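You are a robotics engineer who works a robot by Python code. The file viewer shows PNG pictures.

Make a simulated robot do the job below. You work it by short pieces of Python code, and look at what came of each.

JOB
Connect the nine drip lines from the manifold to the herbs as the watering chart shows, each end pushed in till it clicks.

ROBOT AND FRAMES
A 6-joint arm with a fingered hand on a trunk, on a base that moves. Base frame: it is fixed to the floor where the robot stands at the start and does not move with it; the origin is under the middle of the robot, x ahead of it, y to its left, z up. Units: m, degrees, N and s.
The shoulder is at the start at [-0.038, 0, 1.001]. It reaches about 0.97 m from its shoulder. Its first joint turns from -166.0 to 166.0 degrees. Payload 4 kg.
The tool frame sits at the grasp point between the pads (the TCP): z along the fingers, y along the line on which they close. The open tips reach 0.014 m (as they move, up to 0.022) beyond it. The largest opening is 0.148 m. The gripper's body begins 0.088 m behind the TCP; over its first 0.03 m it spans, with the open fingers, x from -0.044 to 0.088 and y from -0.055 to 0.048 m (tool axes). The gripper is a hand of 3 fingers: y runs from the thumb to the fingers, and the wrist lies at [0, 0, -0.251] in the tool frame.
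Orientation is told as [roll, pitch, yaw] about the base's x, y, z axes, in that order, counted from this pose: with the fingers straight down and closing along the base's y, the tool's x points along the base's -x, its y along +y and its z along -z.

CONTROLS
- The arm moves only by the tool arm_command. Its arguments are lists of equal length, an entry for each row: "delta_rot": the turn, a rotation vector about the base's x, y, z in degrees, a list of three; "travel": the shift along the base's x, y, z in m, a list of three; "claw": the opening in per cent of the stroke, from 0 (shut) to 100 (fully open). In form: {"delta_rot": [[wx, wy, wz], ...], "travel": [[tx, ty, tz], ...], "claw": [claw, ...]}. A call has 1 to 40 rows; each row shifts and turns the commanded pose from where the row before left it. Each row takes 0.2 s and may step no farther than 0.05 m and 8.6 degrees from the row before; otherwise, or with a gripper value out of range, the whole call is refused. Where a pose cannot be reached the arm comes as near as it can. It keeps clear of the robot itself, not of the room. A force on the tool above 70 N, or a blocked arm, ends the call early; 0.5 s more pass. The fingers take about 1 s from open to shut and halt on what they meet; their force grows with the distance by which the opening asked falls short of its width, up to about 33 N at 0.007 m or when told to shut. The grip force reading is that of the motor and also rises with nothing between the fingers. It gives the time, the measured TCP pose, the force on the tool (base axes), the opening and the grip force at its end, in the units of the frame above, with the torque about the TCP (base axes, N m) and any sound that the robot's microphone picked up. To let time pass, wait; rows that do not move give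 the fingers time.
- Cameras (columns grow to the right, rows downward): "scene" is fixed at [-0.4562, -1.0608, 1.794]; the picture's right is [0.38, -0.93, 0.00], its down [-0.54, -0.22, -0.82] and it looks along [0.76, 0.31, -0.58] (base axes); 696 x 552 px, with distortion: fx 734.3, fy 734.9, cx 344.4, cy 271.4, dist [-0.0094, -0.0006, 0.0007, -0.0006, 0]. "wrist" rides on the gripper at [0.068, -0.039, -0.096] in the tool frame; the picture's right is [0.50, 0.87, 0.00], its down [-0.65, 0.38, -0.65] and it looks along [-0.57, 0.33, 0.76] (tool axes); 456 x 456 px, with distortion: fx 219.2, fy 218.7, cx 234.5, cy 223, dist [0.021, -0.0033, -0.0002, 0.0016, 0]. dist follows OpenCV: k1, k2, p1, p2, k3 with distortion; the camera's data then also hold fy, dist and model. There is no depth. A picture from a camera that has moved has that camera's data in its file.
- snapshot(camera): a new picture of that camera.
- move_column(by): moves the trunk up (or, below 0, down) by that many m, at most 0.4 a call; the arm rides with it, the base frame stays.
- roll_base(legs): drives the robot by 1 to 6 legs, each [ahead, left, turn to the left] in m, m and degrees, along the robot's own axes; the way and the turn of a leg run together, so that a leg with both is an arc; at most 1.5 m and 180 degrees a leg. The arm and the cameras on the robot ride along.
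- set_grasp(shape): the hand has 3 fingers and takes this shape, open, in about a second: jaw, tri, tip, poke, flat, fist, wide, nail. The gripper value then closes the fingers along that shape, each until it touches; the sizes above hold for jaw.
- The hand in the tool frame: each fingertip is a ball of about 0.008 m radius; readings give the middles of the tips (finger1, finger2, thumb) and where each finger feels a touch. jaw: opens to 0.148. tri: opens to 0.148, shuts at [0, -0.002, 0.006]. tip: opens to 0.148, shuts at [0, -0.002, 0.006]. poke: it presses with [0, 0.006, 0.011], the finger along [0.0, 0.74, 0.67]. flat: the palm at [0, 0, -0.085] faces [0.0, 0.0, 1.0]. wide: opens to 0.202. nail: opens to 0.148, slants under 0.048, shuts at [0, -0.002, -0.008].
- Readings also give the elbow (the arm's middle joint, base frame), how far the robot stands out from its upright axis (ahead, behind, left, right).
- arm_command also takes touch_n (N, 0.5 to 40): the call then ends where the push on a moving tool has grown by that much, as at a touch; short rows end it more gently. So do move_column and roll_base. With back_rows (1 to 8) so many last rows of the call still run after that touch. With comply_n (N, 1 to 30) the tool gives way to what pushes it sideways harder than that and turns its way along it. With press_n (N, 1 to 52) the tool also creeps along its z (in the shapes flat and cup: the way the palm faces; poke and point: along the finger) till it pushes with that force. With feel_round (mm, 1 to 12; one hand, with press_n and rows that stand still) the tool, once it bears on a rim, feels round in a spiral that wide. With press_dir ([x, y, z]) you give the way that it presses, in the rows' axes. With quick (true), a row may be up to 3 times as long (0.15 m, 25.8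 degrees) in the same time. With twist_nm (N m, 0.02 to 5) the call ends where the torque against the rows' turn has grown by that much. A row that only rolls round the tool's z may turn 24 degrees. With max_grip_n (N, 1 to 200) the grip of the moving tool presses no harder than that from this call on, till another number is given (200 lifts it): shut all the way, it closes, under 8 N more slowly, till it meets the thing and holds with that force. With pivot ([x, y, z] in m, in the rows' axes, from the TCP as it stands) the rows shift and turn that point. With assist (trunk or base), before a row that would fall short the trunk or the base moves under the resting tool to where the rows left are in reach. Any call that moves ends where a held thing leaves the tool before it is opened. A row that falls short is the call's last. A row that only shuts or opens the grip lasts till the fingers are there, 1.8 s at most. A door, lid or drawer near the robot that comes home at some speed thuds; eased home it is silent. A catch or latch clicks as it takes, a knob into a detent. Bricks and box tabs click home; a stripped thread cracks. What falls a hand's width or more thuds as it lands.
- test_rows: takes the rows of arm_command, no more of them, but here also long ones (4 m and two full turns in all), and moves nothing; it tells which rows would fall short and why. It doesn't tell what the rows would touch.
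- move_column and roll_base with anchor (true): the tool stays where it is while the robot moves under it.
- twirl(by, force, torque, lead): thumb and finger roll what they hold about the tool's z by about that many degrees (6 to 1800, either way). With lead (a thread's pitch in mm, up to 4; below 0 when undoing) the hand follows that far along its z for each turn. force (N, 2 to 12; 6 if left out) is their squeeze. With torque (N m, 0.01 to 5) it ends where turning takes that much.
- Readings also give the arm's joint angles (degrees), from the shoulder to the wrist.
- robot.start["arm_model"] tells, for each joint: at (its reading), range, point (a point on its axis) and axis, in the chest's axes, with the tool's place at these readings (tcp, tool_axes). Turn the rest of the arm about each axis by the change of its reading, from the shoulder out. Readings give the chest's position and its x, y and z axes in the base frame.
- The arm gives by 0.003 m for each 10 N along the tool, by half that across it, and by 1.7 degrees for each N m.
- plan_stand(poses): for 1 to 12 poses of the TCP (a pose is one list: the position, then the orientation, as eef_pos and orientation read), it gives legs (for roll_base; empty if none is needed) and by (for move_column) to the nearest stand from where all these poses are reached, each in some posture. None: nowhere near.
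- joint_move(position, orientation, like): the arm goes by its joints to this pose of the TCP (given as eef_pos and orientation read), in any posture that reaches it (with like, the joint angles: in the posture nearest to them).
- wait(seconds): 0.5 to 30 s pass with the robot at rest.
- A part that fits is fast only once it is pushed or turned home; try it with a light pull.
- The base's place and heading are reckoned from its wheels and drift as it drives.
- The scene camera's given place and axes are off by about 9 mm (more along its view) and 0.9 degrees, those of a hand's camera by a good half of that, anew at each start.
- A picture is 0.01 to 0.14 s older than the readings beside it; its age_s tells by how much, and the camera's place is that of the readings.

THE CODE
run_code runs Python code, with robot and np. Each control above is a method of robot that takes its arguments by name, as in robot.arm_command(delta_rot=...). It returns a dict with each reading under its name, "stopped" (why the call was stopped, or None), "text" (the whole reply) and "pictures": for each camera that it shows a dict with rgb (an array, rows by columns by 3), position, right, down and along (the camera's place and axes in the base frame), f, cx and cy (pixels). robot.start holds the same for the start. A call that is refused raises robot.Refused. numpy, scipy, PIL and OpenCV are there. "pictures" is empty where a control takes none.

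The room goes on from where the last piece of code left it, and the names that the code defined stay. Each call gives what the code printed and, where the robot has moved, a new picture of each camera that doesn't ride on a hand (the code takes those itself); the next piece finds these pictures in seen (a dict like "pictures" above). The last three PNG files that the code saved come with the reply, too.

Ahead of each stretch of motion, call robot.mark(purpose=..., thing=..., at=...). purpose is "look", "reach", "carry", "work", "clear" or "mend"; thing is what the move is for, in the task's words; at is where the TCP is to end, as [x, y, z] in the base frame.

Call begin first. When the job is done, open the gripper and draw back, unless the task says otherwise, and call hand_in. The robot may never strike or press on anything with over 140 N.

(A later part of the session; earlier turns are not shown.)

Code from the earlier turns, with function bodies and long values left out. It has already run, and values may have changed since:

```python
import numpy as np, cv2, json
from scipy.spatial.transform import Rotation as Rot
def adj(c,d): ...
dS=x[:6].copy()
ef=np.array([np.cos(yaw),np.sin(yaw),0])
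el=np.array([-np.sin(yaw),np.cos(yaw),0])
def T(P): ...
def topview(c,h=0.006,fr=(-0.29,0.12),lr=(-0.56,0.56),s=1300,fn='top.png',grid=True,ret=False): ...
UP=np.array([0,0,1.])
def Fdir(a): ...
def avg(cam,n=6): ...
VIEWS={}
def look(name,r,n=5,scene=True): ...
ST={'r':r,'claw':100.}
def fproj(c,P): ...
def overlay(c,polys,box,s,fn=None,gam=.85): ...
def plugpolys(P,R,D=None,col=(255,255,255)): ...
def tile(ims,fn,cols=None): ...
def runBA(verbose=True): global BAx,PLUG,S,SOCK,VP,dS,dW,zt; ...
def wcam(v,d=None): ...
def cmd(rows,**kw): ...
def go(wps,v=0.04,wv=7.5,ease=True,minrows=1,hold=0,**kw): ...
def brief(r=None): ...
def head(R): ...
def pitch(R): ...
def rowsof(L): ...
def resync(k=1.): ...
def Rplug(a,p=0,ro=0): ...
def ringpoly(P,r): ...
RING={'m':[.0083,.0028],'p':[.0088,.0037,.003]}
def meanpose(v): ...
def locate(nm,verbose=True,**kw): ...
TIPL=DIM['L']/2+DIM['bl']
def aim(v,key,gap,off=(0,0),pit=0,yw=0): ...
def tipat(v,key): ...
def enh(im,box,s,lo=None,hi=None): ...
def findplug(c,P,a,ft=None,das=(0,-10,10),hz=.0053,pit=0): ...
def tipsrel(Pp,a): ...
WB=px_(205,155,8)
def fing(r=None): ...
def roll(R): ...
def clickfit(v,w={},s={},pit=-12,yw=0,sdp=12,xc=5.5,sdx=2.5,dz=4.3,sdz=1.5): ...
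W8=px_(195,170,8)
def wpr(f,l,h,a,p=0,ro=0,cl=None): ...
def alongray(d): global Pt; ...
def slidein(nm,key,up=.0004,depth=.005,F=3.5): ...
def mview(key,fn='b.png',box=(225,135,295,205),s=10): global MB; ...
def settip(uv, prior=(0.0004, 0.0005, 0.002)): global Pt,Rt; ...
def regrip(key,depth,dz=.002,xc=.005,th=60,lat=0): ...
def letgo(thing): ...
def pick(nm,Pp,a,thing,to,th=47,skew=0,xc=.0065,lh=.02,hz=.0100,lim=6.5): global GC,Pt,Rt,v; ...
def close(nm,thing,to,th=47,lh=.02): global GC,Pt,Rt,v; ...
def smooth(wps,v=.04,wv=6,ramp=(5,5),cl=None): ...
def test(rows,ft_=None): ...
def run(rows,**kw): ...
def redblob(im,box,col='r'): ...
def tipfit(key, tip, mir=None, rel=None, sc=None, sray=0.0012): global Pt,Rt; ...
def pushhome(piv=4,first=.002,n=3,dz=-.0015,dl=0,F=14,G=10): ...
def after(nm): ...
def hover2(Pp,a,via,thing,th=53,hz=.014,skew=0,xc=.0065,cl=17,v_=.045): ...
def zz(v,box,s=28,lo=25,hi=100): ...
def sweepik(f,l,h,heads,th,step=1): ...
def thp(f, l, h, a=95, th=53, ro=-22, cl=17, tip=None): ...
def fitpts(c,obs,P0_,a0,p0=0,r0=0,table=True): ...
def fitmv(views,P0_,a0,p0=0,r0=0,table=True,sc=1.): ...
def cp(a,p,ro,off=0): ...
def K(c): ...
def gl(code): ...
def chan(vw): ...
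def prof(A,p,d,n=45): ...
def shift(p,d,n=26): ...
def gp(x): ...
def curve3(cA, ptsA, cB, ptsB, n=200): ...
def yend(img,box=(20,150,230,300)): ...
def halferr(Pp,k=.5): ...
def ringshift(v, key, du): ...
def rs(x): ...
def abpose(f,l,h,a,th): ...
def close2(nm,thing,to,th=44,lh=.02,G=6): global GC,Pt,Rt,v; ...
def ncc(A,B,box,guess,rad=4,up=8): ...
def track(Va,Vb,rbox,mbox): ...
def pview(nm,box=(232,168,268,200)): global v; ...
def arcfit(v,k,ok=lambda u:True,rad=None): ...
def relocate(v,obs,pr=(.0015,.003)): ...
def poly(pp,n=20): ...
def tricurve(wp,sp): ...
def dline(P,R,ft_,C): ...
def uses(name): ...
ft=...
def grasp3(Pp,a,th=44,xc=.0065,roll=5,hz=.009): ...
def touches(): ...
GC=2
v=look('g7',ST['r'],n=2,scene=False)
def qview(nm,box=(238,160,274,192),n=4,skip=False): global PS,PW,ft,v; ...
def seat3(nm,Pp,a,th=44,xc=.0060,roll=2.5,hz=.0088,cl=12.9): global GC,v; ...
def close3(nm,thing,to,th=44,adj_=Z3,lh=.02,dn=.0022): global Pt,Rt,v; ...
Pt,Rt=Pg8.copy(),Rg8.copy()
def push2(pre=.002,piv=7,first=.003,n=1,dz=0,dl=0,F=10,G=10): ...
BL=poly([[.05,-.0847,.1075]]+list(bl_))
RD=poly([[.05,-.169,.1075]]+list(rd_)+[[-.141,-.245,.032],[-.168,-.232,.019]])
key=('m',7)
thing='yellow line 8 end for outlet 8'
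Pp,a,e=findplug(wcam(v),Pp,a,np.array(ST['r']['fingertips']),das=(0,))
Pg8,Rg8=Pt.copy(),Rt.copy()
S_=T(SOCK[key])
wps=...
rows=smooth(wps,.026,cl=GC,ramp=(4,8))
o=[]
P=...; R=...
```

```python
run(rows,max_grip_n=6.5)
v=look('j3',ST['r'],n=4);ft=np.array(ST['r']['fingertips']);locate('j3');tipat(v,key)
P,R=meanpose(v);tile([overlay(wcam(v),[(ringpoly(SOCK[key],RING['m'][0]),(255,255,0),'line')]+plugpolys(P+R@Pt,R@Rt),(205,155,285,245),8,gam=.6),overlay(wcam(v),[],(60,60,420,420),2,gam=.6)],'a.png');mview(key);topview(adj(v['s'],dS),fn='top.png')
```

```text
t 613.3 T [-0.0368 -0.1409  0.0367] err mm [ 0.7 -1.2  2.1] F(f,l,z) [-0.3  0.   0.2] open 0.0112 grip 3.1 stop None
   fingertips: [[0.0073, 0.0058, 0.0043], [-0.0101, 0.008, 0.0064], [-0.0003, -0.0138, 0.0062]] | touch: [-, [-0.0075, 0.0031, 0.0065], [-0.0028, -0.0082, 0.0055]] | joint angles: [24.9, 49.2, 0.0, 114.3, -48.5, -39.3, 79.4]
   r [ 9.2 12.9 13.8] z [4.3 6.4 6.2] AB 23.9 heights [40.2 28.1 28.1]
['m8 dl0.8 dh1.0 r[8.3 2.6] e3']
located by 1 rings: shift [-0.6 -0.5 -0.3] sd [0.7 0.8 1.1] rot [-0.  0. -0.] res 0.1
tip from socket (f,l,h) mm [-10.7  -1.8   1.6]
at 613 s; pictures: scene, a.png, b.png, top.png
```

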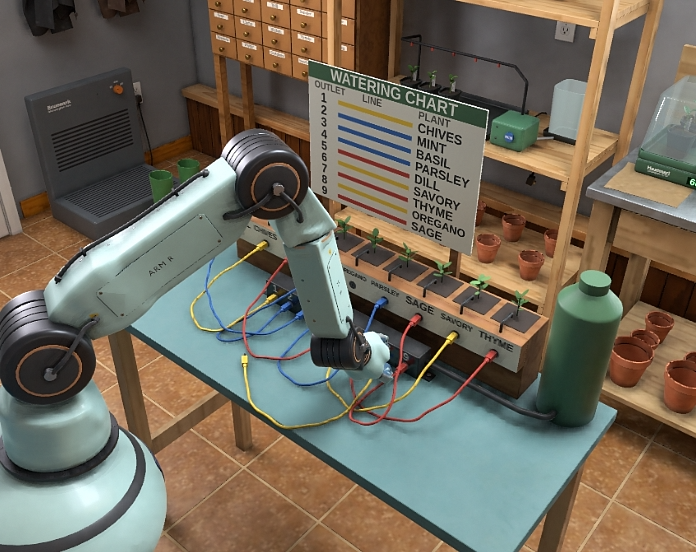

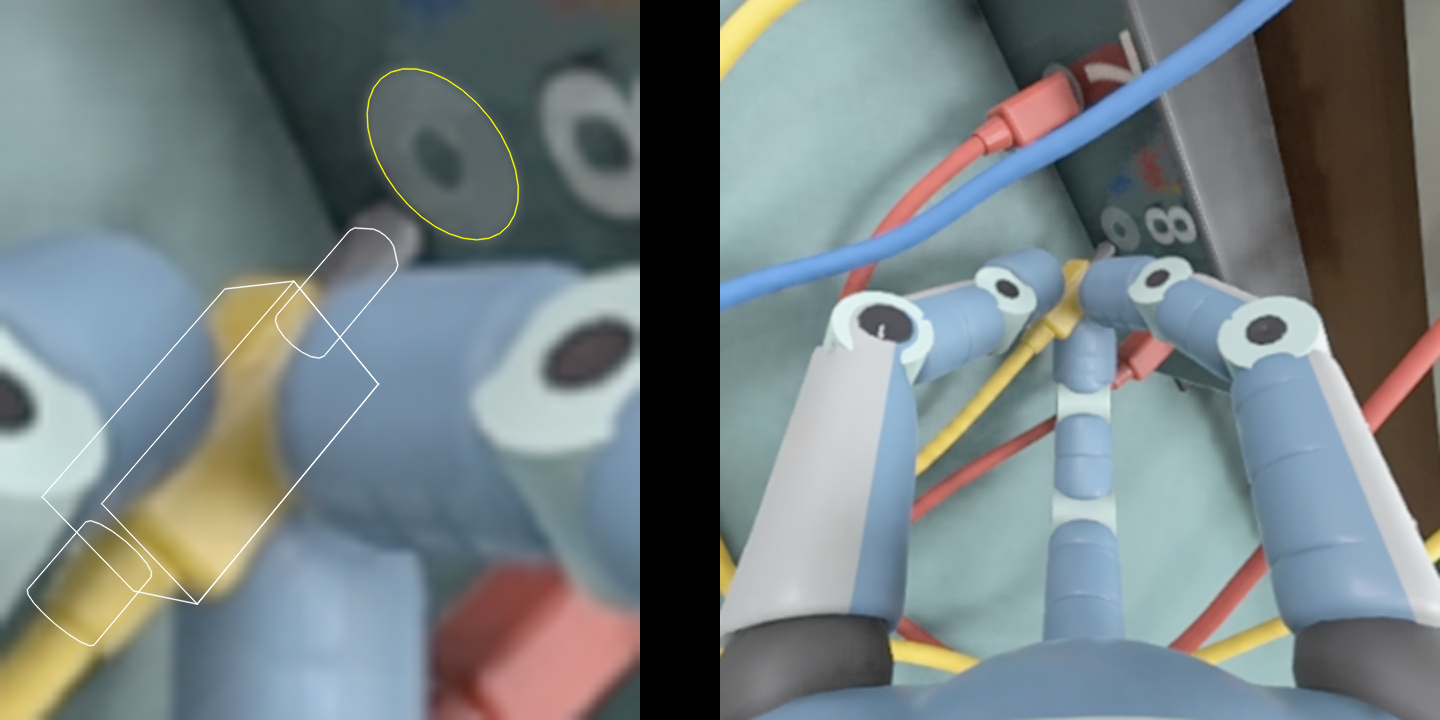

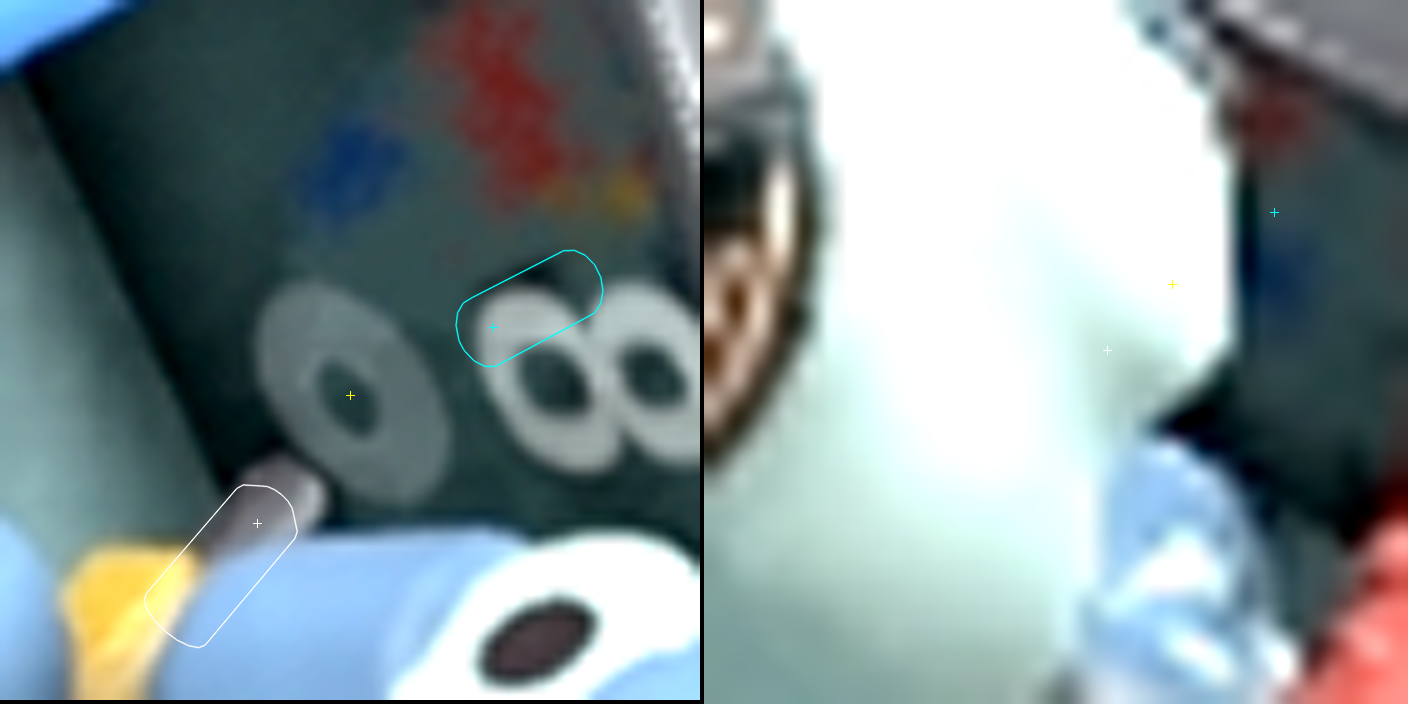

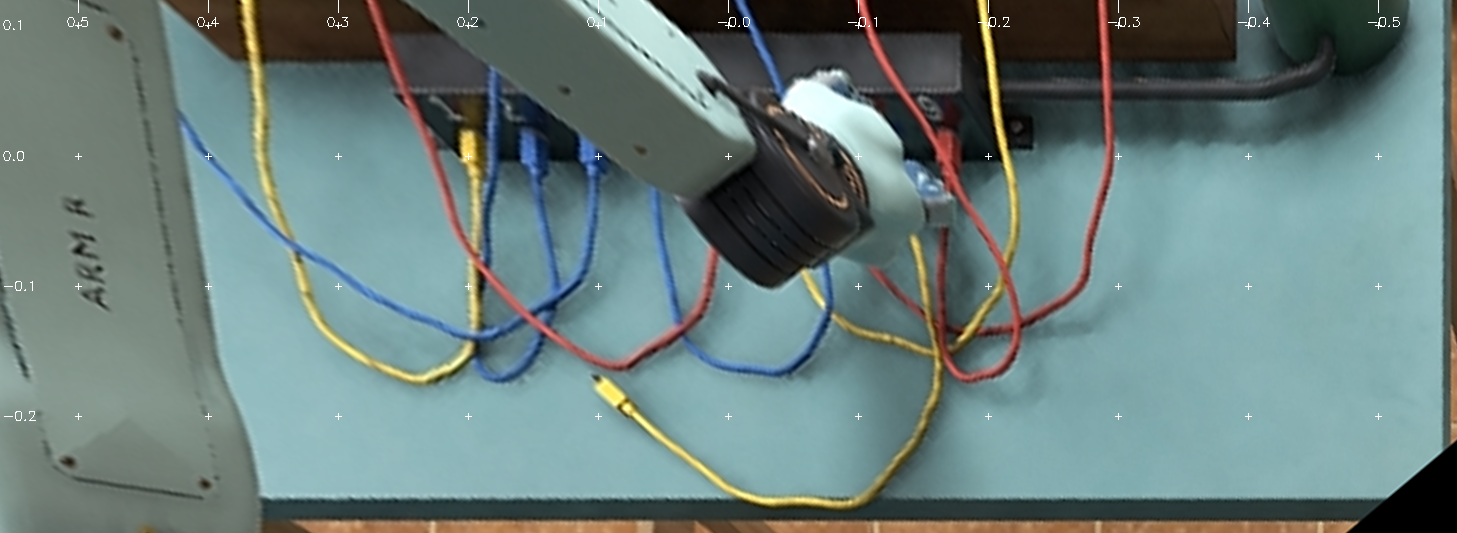

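```python
Pa,Ra=clickfit(VIEWS['j2b'],w=dict(tip=W8(456,128),rel=W8(140,512),rrt=W8(275,475),rlt=W8(195,392),flb=W8(303,172),flt=W8(385,176)),pit=2,xc=6.4,dz=4.3,sdz=.5)[:2]
bias=Pa+Ra[:,0]*TIPL-Pg8-Rg8[:,0]*TIPL;print('bias',(bias@Rg8*1e3).round(1))
Pt,Rt=clickfit(v,w=dict(tip=MB(287,493),rel=WB(80,640),rrt=WB(215,595),rlt=WB(138,512),flb=WB(225,283),flt=WB(318,287)),pit=4,xc=6.4,dz=4.3,sdz=.5)[:2]
tipat(v,key);P,R=meanpose(v);print(head(R@Rt),pitch(R@Rt));Pt=Pt-bias;tipat(v,key)
mview(key,box=(240,150,290,195),s=15)
```

```text
xc,lat,dz,yaw,pitch,roll [ 6.6 -0.7  4.2  2.9  5.2 -2.8] res [ 0.1  0.3 -0.1  0.5  0.3 -0.5 -0.9  0.7  0.5 -1.6  0.3  1.1 -0.1  0.7  1.2 -0.9 -0.5 -0.2]
bias [0.1 0.7 1.7]
xc,lat,dz,yaw,pitch,roll [ 6.4 -1.   4.   5.7  5.7 -1.9] res [-0.  -0.1 -0.6  0.9  0.1 -0.3 -1.7  0.8  0.8 -2.6  0.4  0.7 -0.6  1.1  2.3 -0.8 -0.7  0.2]
tip from socket (f,l,h) mm [-10.   -0.1   4. ]
15.401301313273972 4.844265746862426
tip from socket (f,l,h) mm [-9.8 -1.   2.4]
at 613 s; pictures: b.png
```

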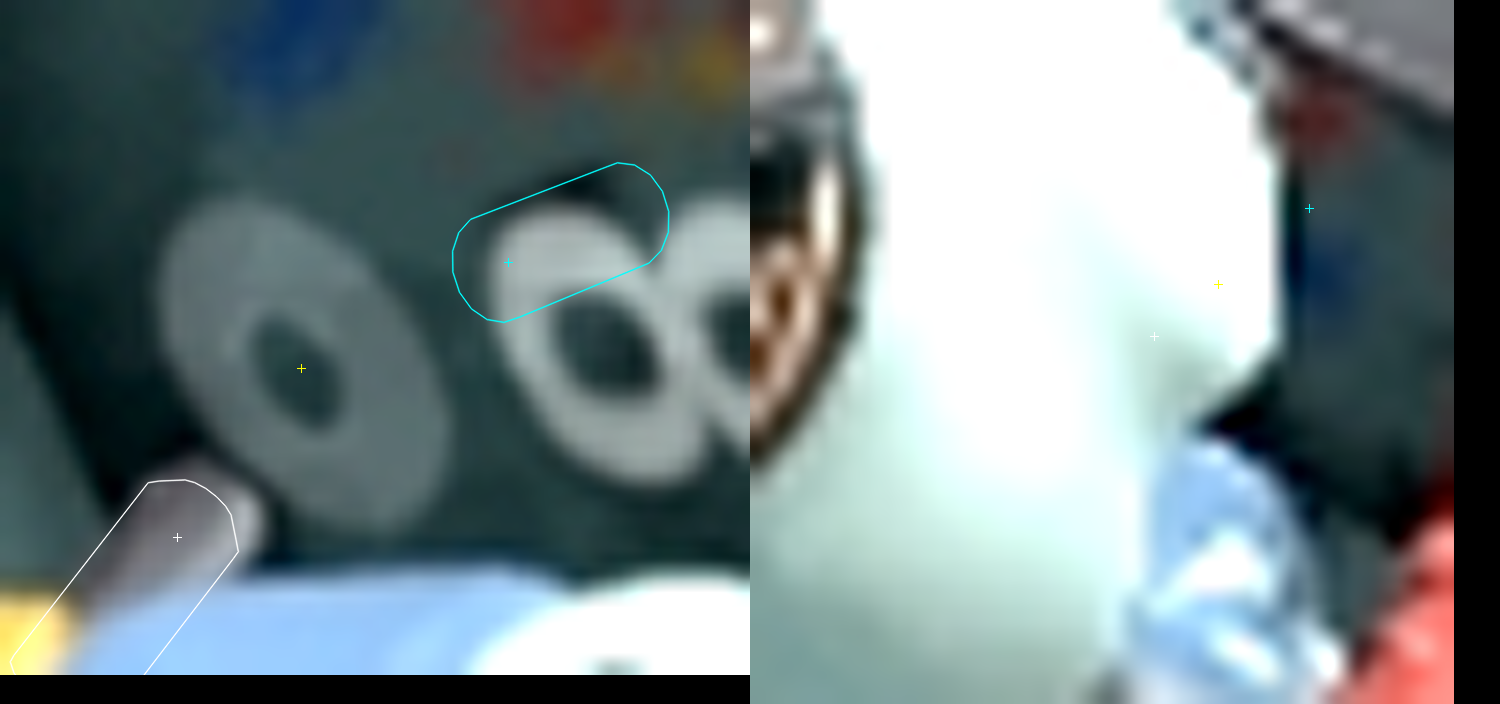

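```python
settip(np.array(MB(203,513)),prior=(.0012,.0005,.0007));tipat(v,key);P,R=meanpose(v);print(head(R@Rt),pitch(R@Rt));v['w']=avg('wrist',8)
mview(key,box=(240,150,290,195),s=15)
```

```text
tip moved [ 1.5 -0.1  0.3]
tip from socket (f,l,h) mm [-8.4 -0.7  2.9]
15.26117557402696 5.51342837086346
at 613 s; pictures: b.png
```

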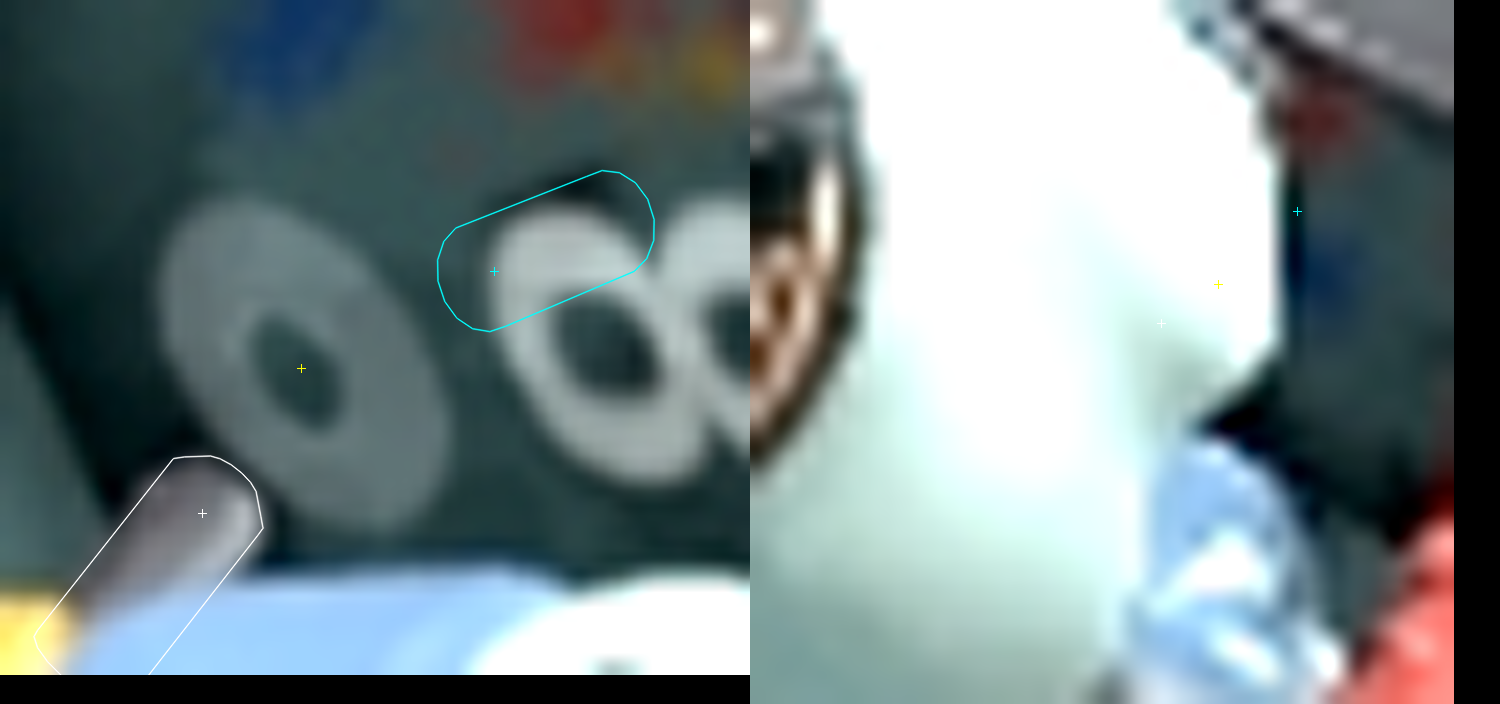

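```python
alongray(.0005);tipat(v,key)
w=aim(v,key,.0036,pit=4,yw=2)
robot.mark(purpose='work',thing='yellow line 8 end into outlet 8',at=list(w[0]+ef*.013))
go([(w[0],w[1],GC)],v=.004,wv=3.5);brief();fing()
def mv(nm,box=(240,160,280,196),s=18,skip=False,n=4):
    global v,ft
    v=look(nm,ST['r'],n=n);ft=np.array(ST['r']['fingertips']);locate(nm,verbose=False,skip=(key,) if skip else ());tipat(v,key)
    P,R=meanpose(v);tile([overlay(wcam(v),[(ringpoly(SOCK[key],RING['m'][0]),(255,255,0),'line')]+plugpolys(P+R@Pt,R@Rt),(205,155,285,245),8,gam=.6),overlay(wcam(v),[],(60,60,420,420),2,gam=.6)],'a.png');mview(key,box=box,s=s)
mv('j4')
for b in((228,186,246,200),(212,214,236,236)): print(ncc(VIEWS['j3']['w']['rgb'],v['w']['rgb'],b,np.array([0.,0]),3))
```

```text
tip from socket (f,l,h) mm [-8.2 -0.9  2.5]
t 615.0 T [-0.0337 -0.1347  0.034 ] err mm [-0.9 -2.4  1.1] F(f,l,z) [ 0.5 -0.5  0.5] open 0.0112 grip 2.6 stop None
   fingertips: [[0.0073, 0.0058, 0.0043], [-0.0101, 0.008, 0.0064], [-0.0003, -0.0138, 0.0062]] | touch: [-, [-0.0075, 0.0026, 0.0064], [-0.0027, -0.0084, 0.0058]] | joint angles: [18.7, 48.0, 0.0, 117.5, -24.1, -36.8, 72.7]
   r [ 9.2 12.9 13.8] z [4.3 6.4 6.2] AB 23.9 heights [37.3 25.4 25.3]
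located by 0 rings: shift [0. 0. 0.] sd [1.5 1.5 1.5] rot [0. 0. 0.] res None
tip from socket (f,l,h) mm [-3.5 -0.6 -0.7]
(array([ 0.25 , -0.125]), 0.97)
(array([0.375, 0.125]), 0.95)
at 615 s; pictures: scene, a.png, b.png
```

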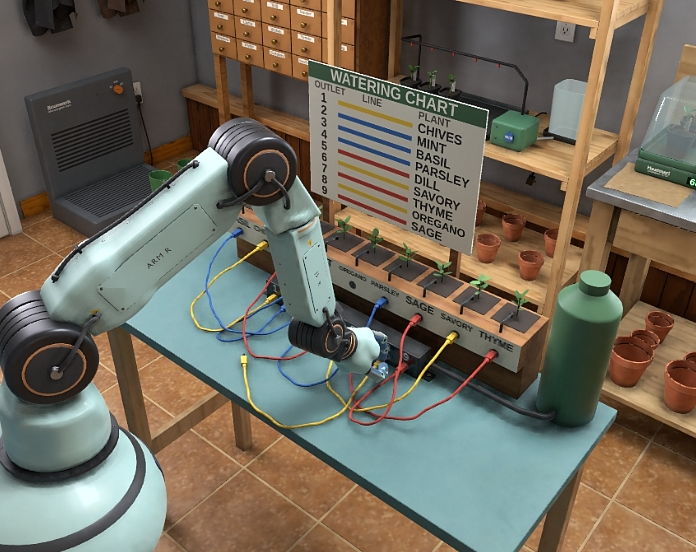

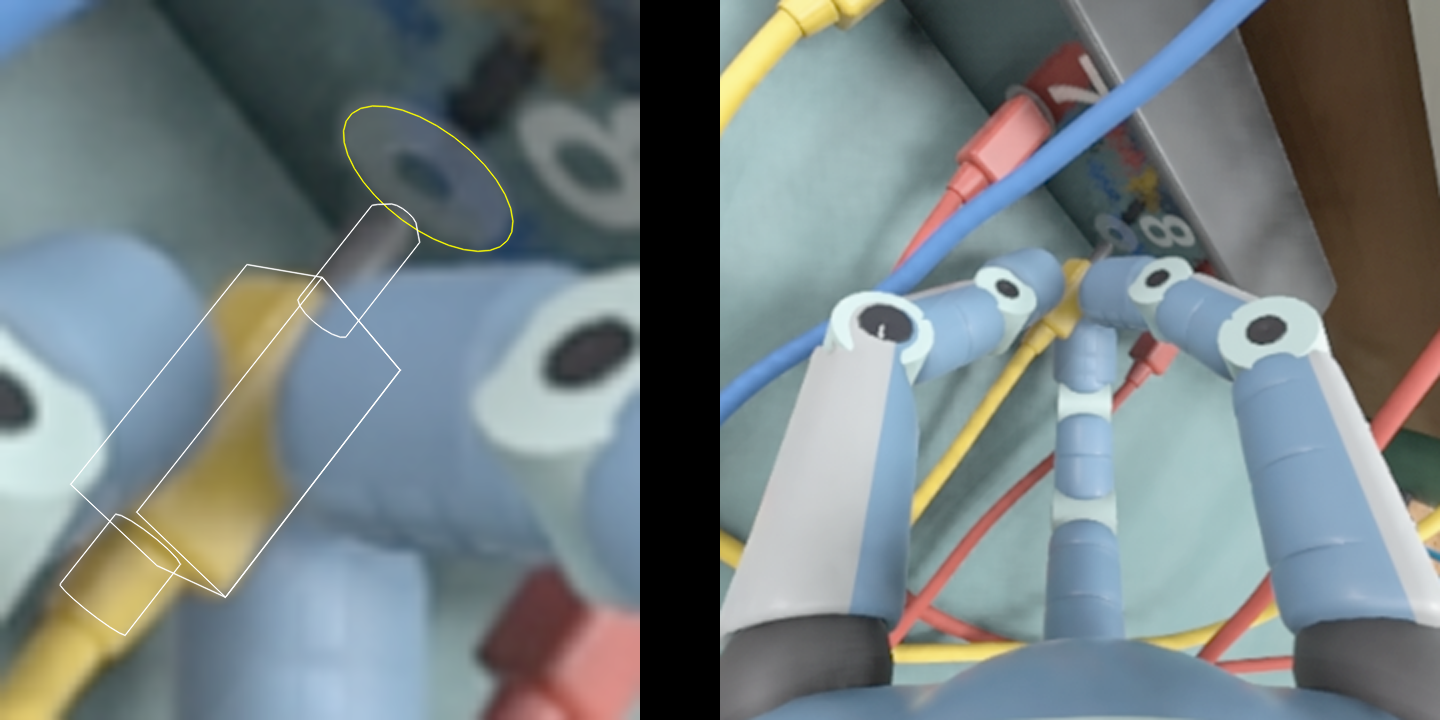

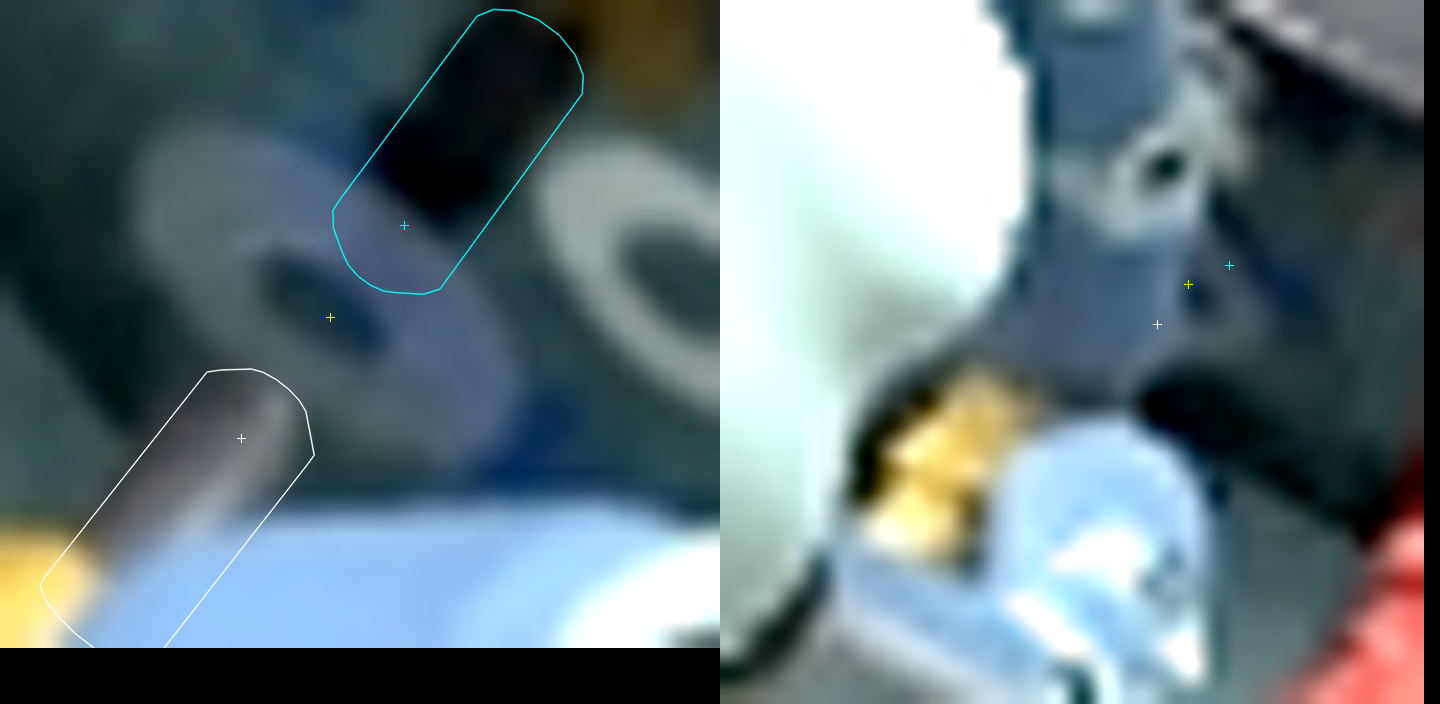

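```python
v['w']=avg('wrist',10);cc=wcam(v);u0=fproj(cc,SOCK[key])[0]
g=v['w']['rgb'].astype(float).mean(2)
bx=(242,150,284,194);im=enh(v['w']['rgb'],bx,17,lo=8,hi=90)
print(u0)
relocate(v,[(key,np.array(MB(323,306)))]);tipat(v,key)
P,R=meanpose(v);Pw,Rw=P+R@Pt,R@Rt;M_=np.eye(3)-2*np.outer(ef,ef);mir=lambda Q:SOCK[key]+(np.array(Q)-SOCK[key])@M_
pl=plugpolys(Pw,Rw);pol=[(mir(pl[2][0]),(0,255,255),'hull'),(mir(pl[0][0]),(255,0,255),'hull'),pl[2],(ringpoly(SOCK[key],RING['m'][0]),(255,255,0),'line'),(ringpoly(SOCK[key],.0028),(255,255,0),'line')]
tile([im,overlay(dict(wcam(v),rgb=enh(v['w']['rgb'],(0,0,456,456),1,lo=8,hi=90)),pol,bx,17,gam=1)],'a.png')
```

```text
[257.8442 177.1163]
shift [-0.1 -0.4  0.2] rot [-0. -0. -0.] res [0. 0.]
tip from socket (f,l,h) mm [-3.6 -1.  -0.6]
at 615 s; pictures: a.png
```

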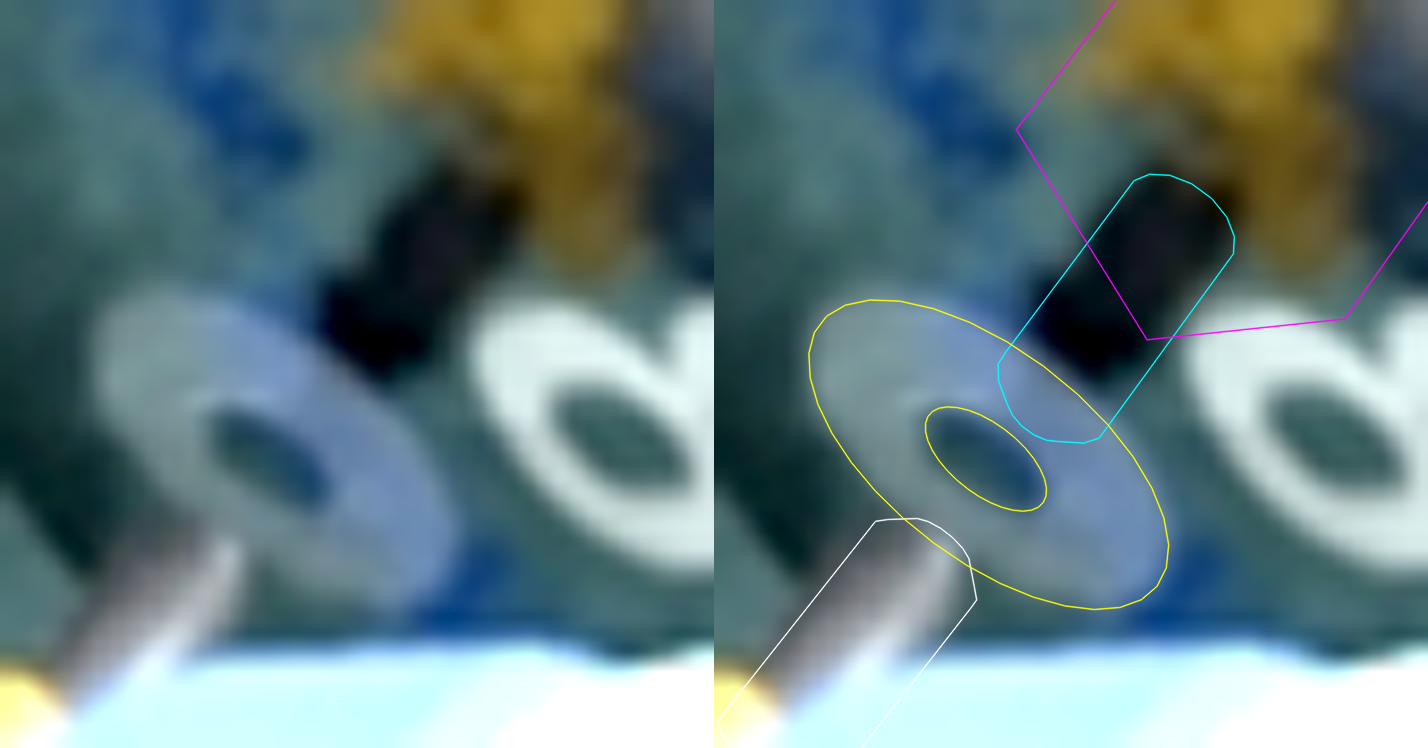

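```python
Vj4=v
r=cmd(rowsof([(ef*.0009+el*.0002+UP*.0002,GC),(ef*.0008+el*.0002+UP*.0001,GC)]));brief();fing()
mv('j5',box=(240,158,280,194),n=5)
track(Vj4,v,(247,167,268,180),(262,158,274,170))
```

```text
t 615.5 T [-0.032  -0.133   0.0344] err mm [-0.5 -1.2  1.2] F(f,l,z) [0.  0.6 0.4] open 0.0112 grip 2.9 stop None
   fingertips: [[0.0073, 0.0058, 0.0043], [-0.0101, 0.008, 0.0064], [-0.0003, -0.0138, 0.0062]] | touch: [-, [-0.0075, 0.0025, 0.0063], [-0.0019, -0.0076, 0.0056]] | joint angles: [18.5, 48.0, 0.0, 117.3, -23.9, -36.6, 72.7]
   r [ 9.2 12.9 13.8] z [4.3 6.4 6.2] AB 23.9 heights [37.7 25.8 25.7]
located by 1 rings: shift [-1.3 -4.5  1. ] sd [0.6 1.1 1.5] rot [-0.01 -0.   -0.02] res 0.2
tip from socket (f,l,h) mm [-4.  -4.1  1. ]
ring [-3. -1.] 0.58 model [-3.7 -3.8] mirror [-2.    3.25] 0.93 df read 1.7 mirror 1.5 hand moved l,h [-2.3 -0.2]
at 616 s; pictures: scene, a.png, b.png
```

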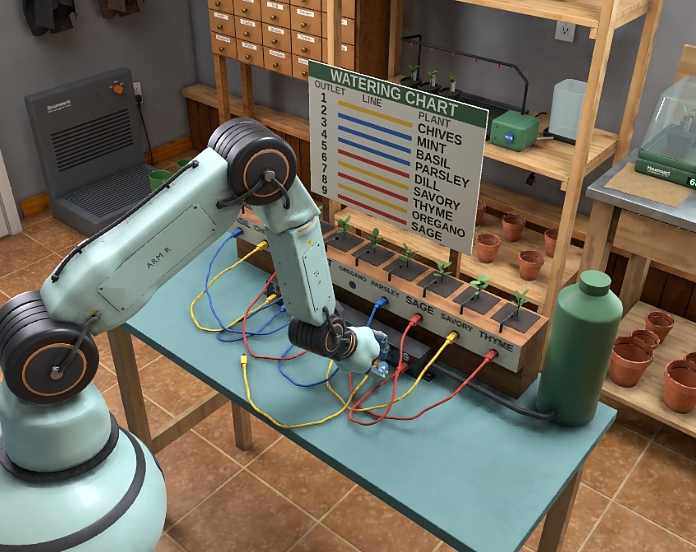

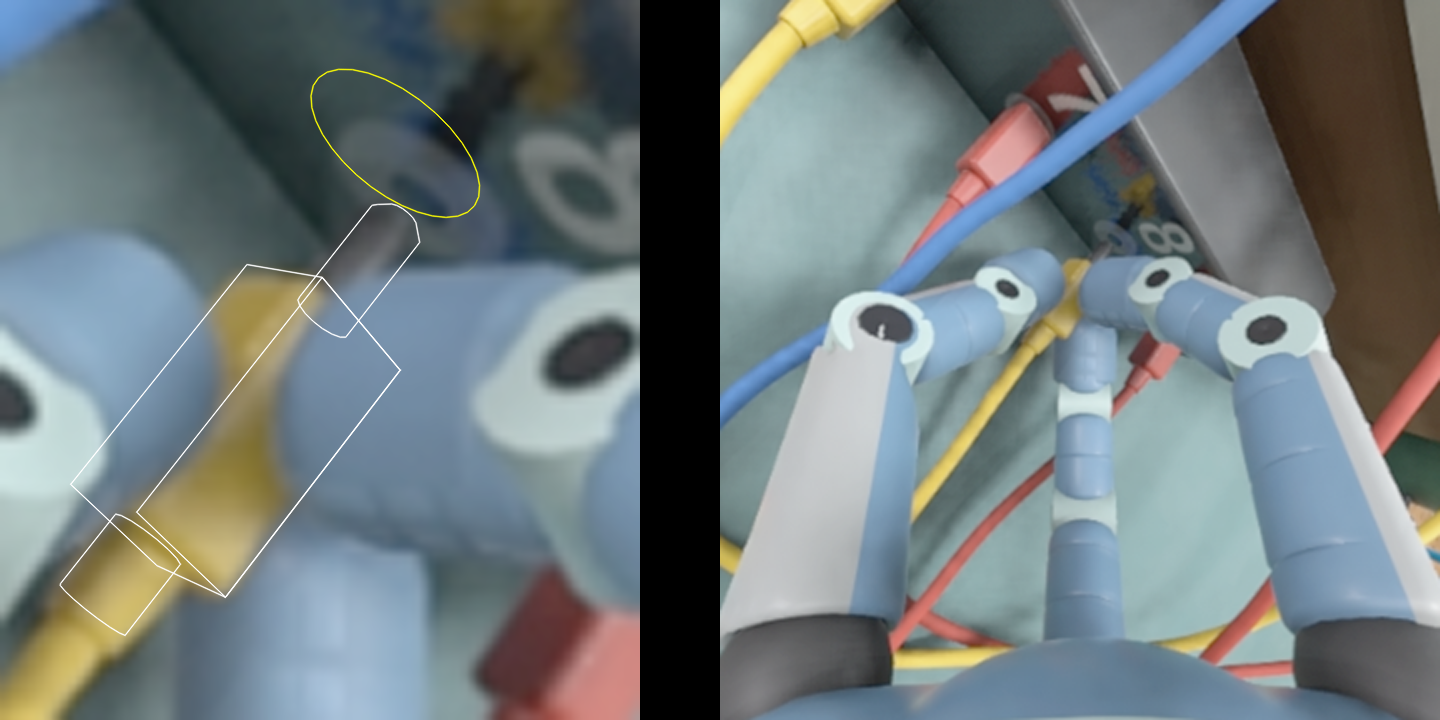

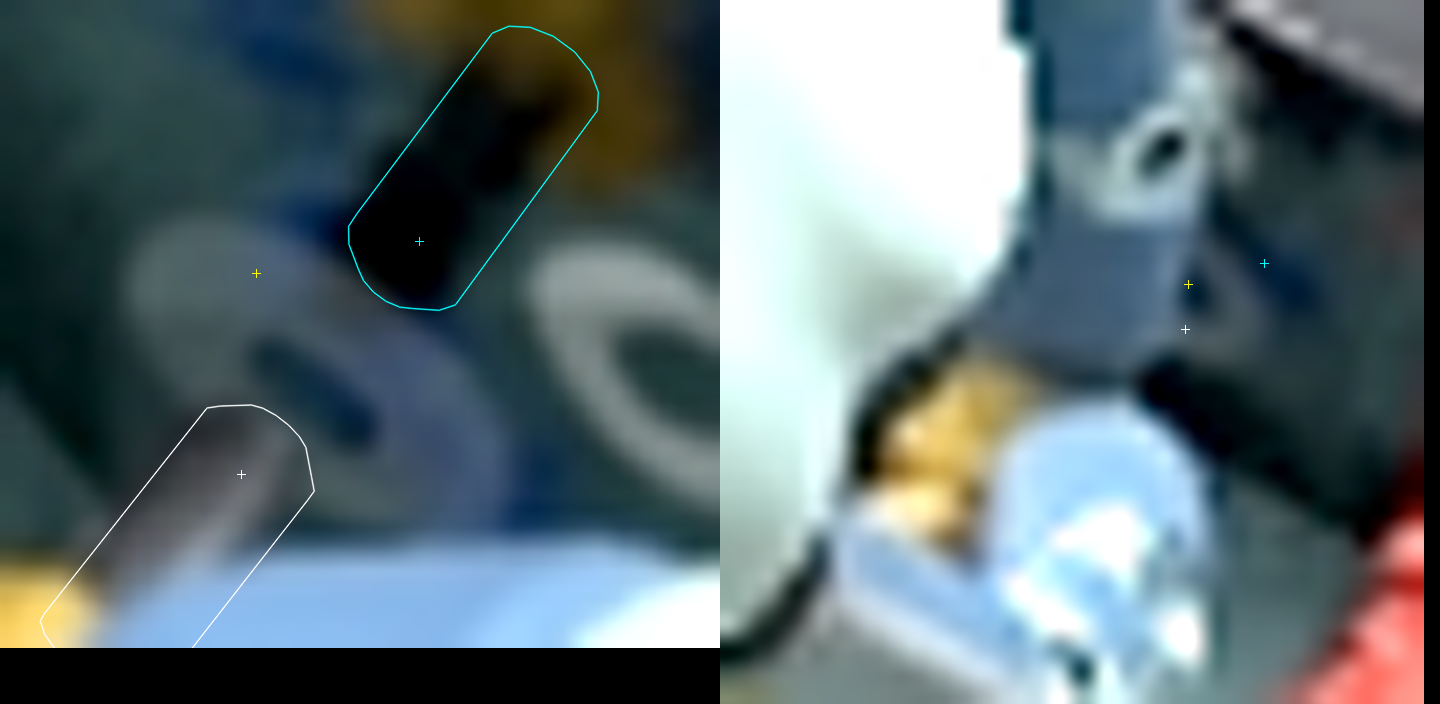

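```python
relocate(v,[(key,np.array(MB(313,395)))]);tipat(v,key);Vj5=v
r=cmd(rowsof([(ef*.0008-el*.0002+UP*.0005,GC),(ef*.0012+UP*.0001,GC),(ef*.0013,GC),(ef*.0013,GC)]),touch_n=3);brief();fing()
mv('j6',box=(238,162,278,198),n=4,skip=True)
for b in((228,186,246,200),(212,214,236,236)): print(ncc(Vj5['w']['rgb'],v['w']['rgb'],b,np.array([0.,0]),3))
```

```text
shift [0.3 0.1 0.1] rot [-0. -0.  0.] res [ 0. -0.]
tip from socket (f,l,h) mm [-2.4  0.5  0.2]
t 616.6 T [-0.0286 -0.1333  0.0341] err mm [-1.7 -0.9  0.3] F(f,l,z) [-1.6 -0.1  0.4] open 0.0112 grip 2.7 stop None
   fingertips: [[0.0066, 0.0047, 0.0036], [-0.0101, 0.008, 0.0064], [-0.0003, -0.0138, 0.0062]] | touch: [[0.003, 0.0074, 0.0133], [-0.0075, 0.0024, 0.0059], [-0.0014, -0.008, 0.0063]] | joint angles: [18.4, 48.0, 0.0, 116.6, -24.2, -35.9, 73.2]
   r [ 8.1 12.9 13.8] z [3.6 6.4 6.2] AB 23.9 heights [37.1 25.5 25.4]
located by 0 rings: shift [0. 0. 0.] sd [1.5 1.5 1.5] rot [0. 0. 0.] res None
tip from socket (f,l,h) mm [ 1.4  0.  -0.1]
(array([-0.125,  0.25 ]), 0.99)
(array([-0.25,  0.25]), 0.99)
at 617 s; pictures: scene, a.png, b.png
```

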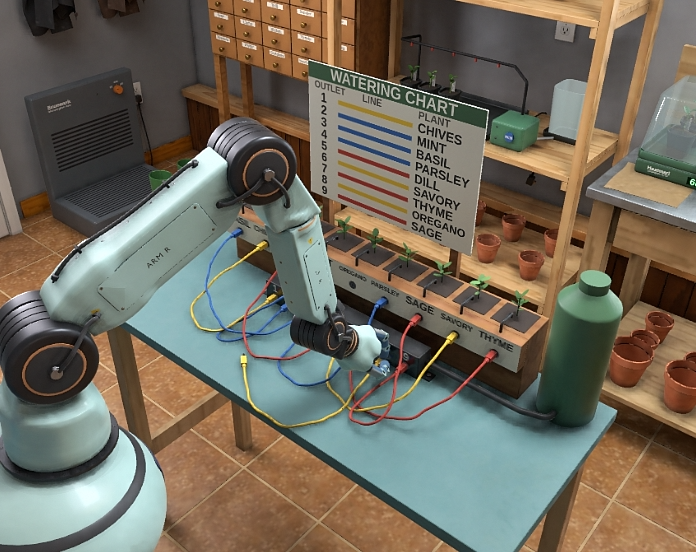

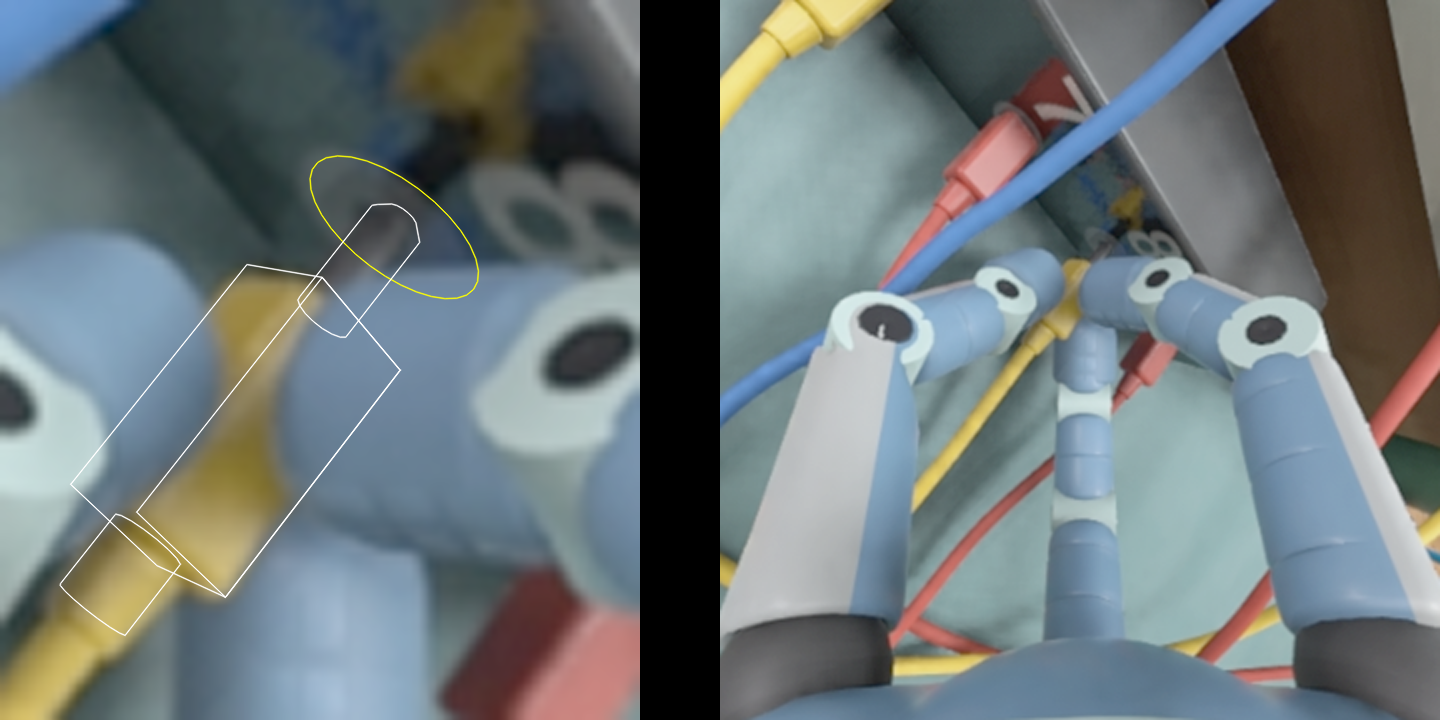

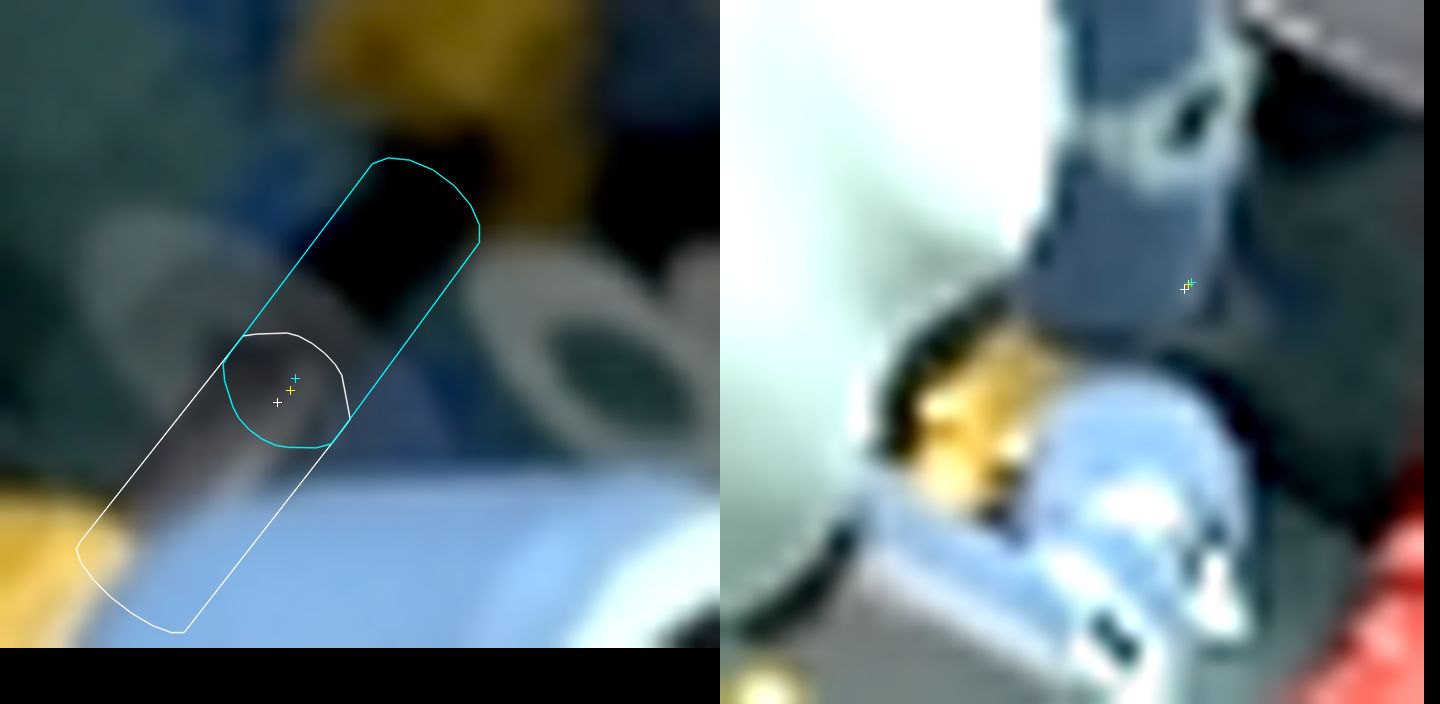

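```python
Vj6=v
r=cmd(rowsof([(ef*.0012-el*.0002,GC),(ef*.0013,GC)]),touch_n=3.5);brief();fing()
mv('j7',box=(238,162,278,198),n=3,skip=True)
for b in((228,186,246,200),(212,214,236,236)): print(ncc(Vj6['w']['rgb'],v['w']['rgb'],b,np.array([0.,0]),3))
```

```text
t 617.5 T [-0.0262 -0.1336  0.035 ] err mm [-1.9 -1.   1.2] F(f,l,z) [-2.9  0.1  0.2] open 0.0102 grip 4.1 stop None
   fingertips: [[0.0063, 0.0033, 0.0039], [-0.0101, 0.008, 0.0064], [-0.0003, -0.0138, 0.0062]] | touch: [-, [-0.0086, 0.0017, 0.0062], [-0.0025, -0.0074, 0.0065]] | joint angles: [18.3, 48.2, 0.0, 116.1, -24.3, -35.5, 73.4]
   r [ 7.1 12.9 13.8] z [3.9 6.4 6.2] AB 23.9 heights [37.2 26.4 26.3]
located by 0 rings: shift [0. 0. 0.] sd [1.5 1.5 1.5] rot [0. 0. 0.] res None
tip from socket (f,l,h) mm [ 4.1 -0.9  0.5]
(array([-0.5 ,  0.25]), 0.98)
(array([-0.625,  0.375]), 0.99)
at 618 s; pictures: scene, a.png, b.png
```

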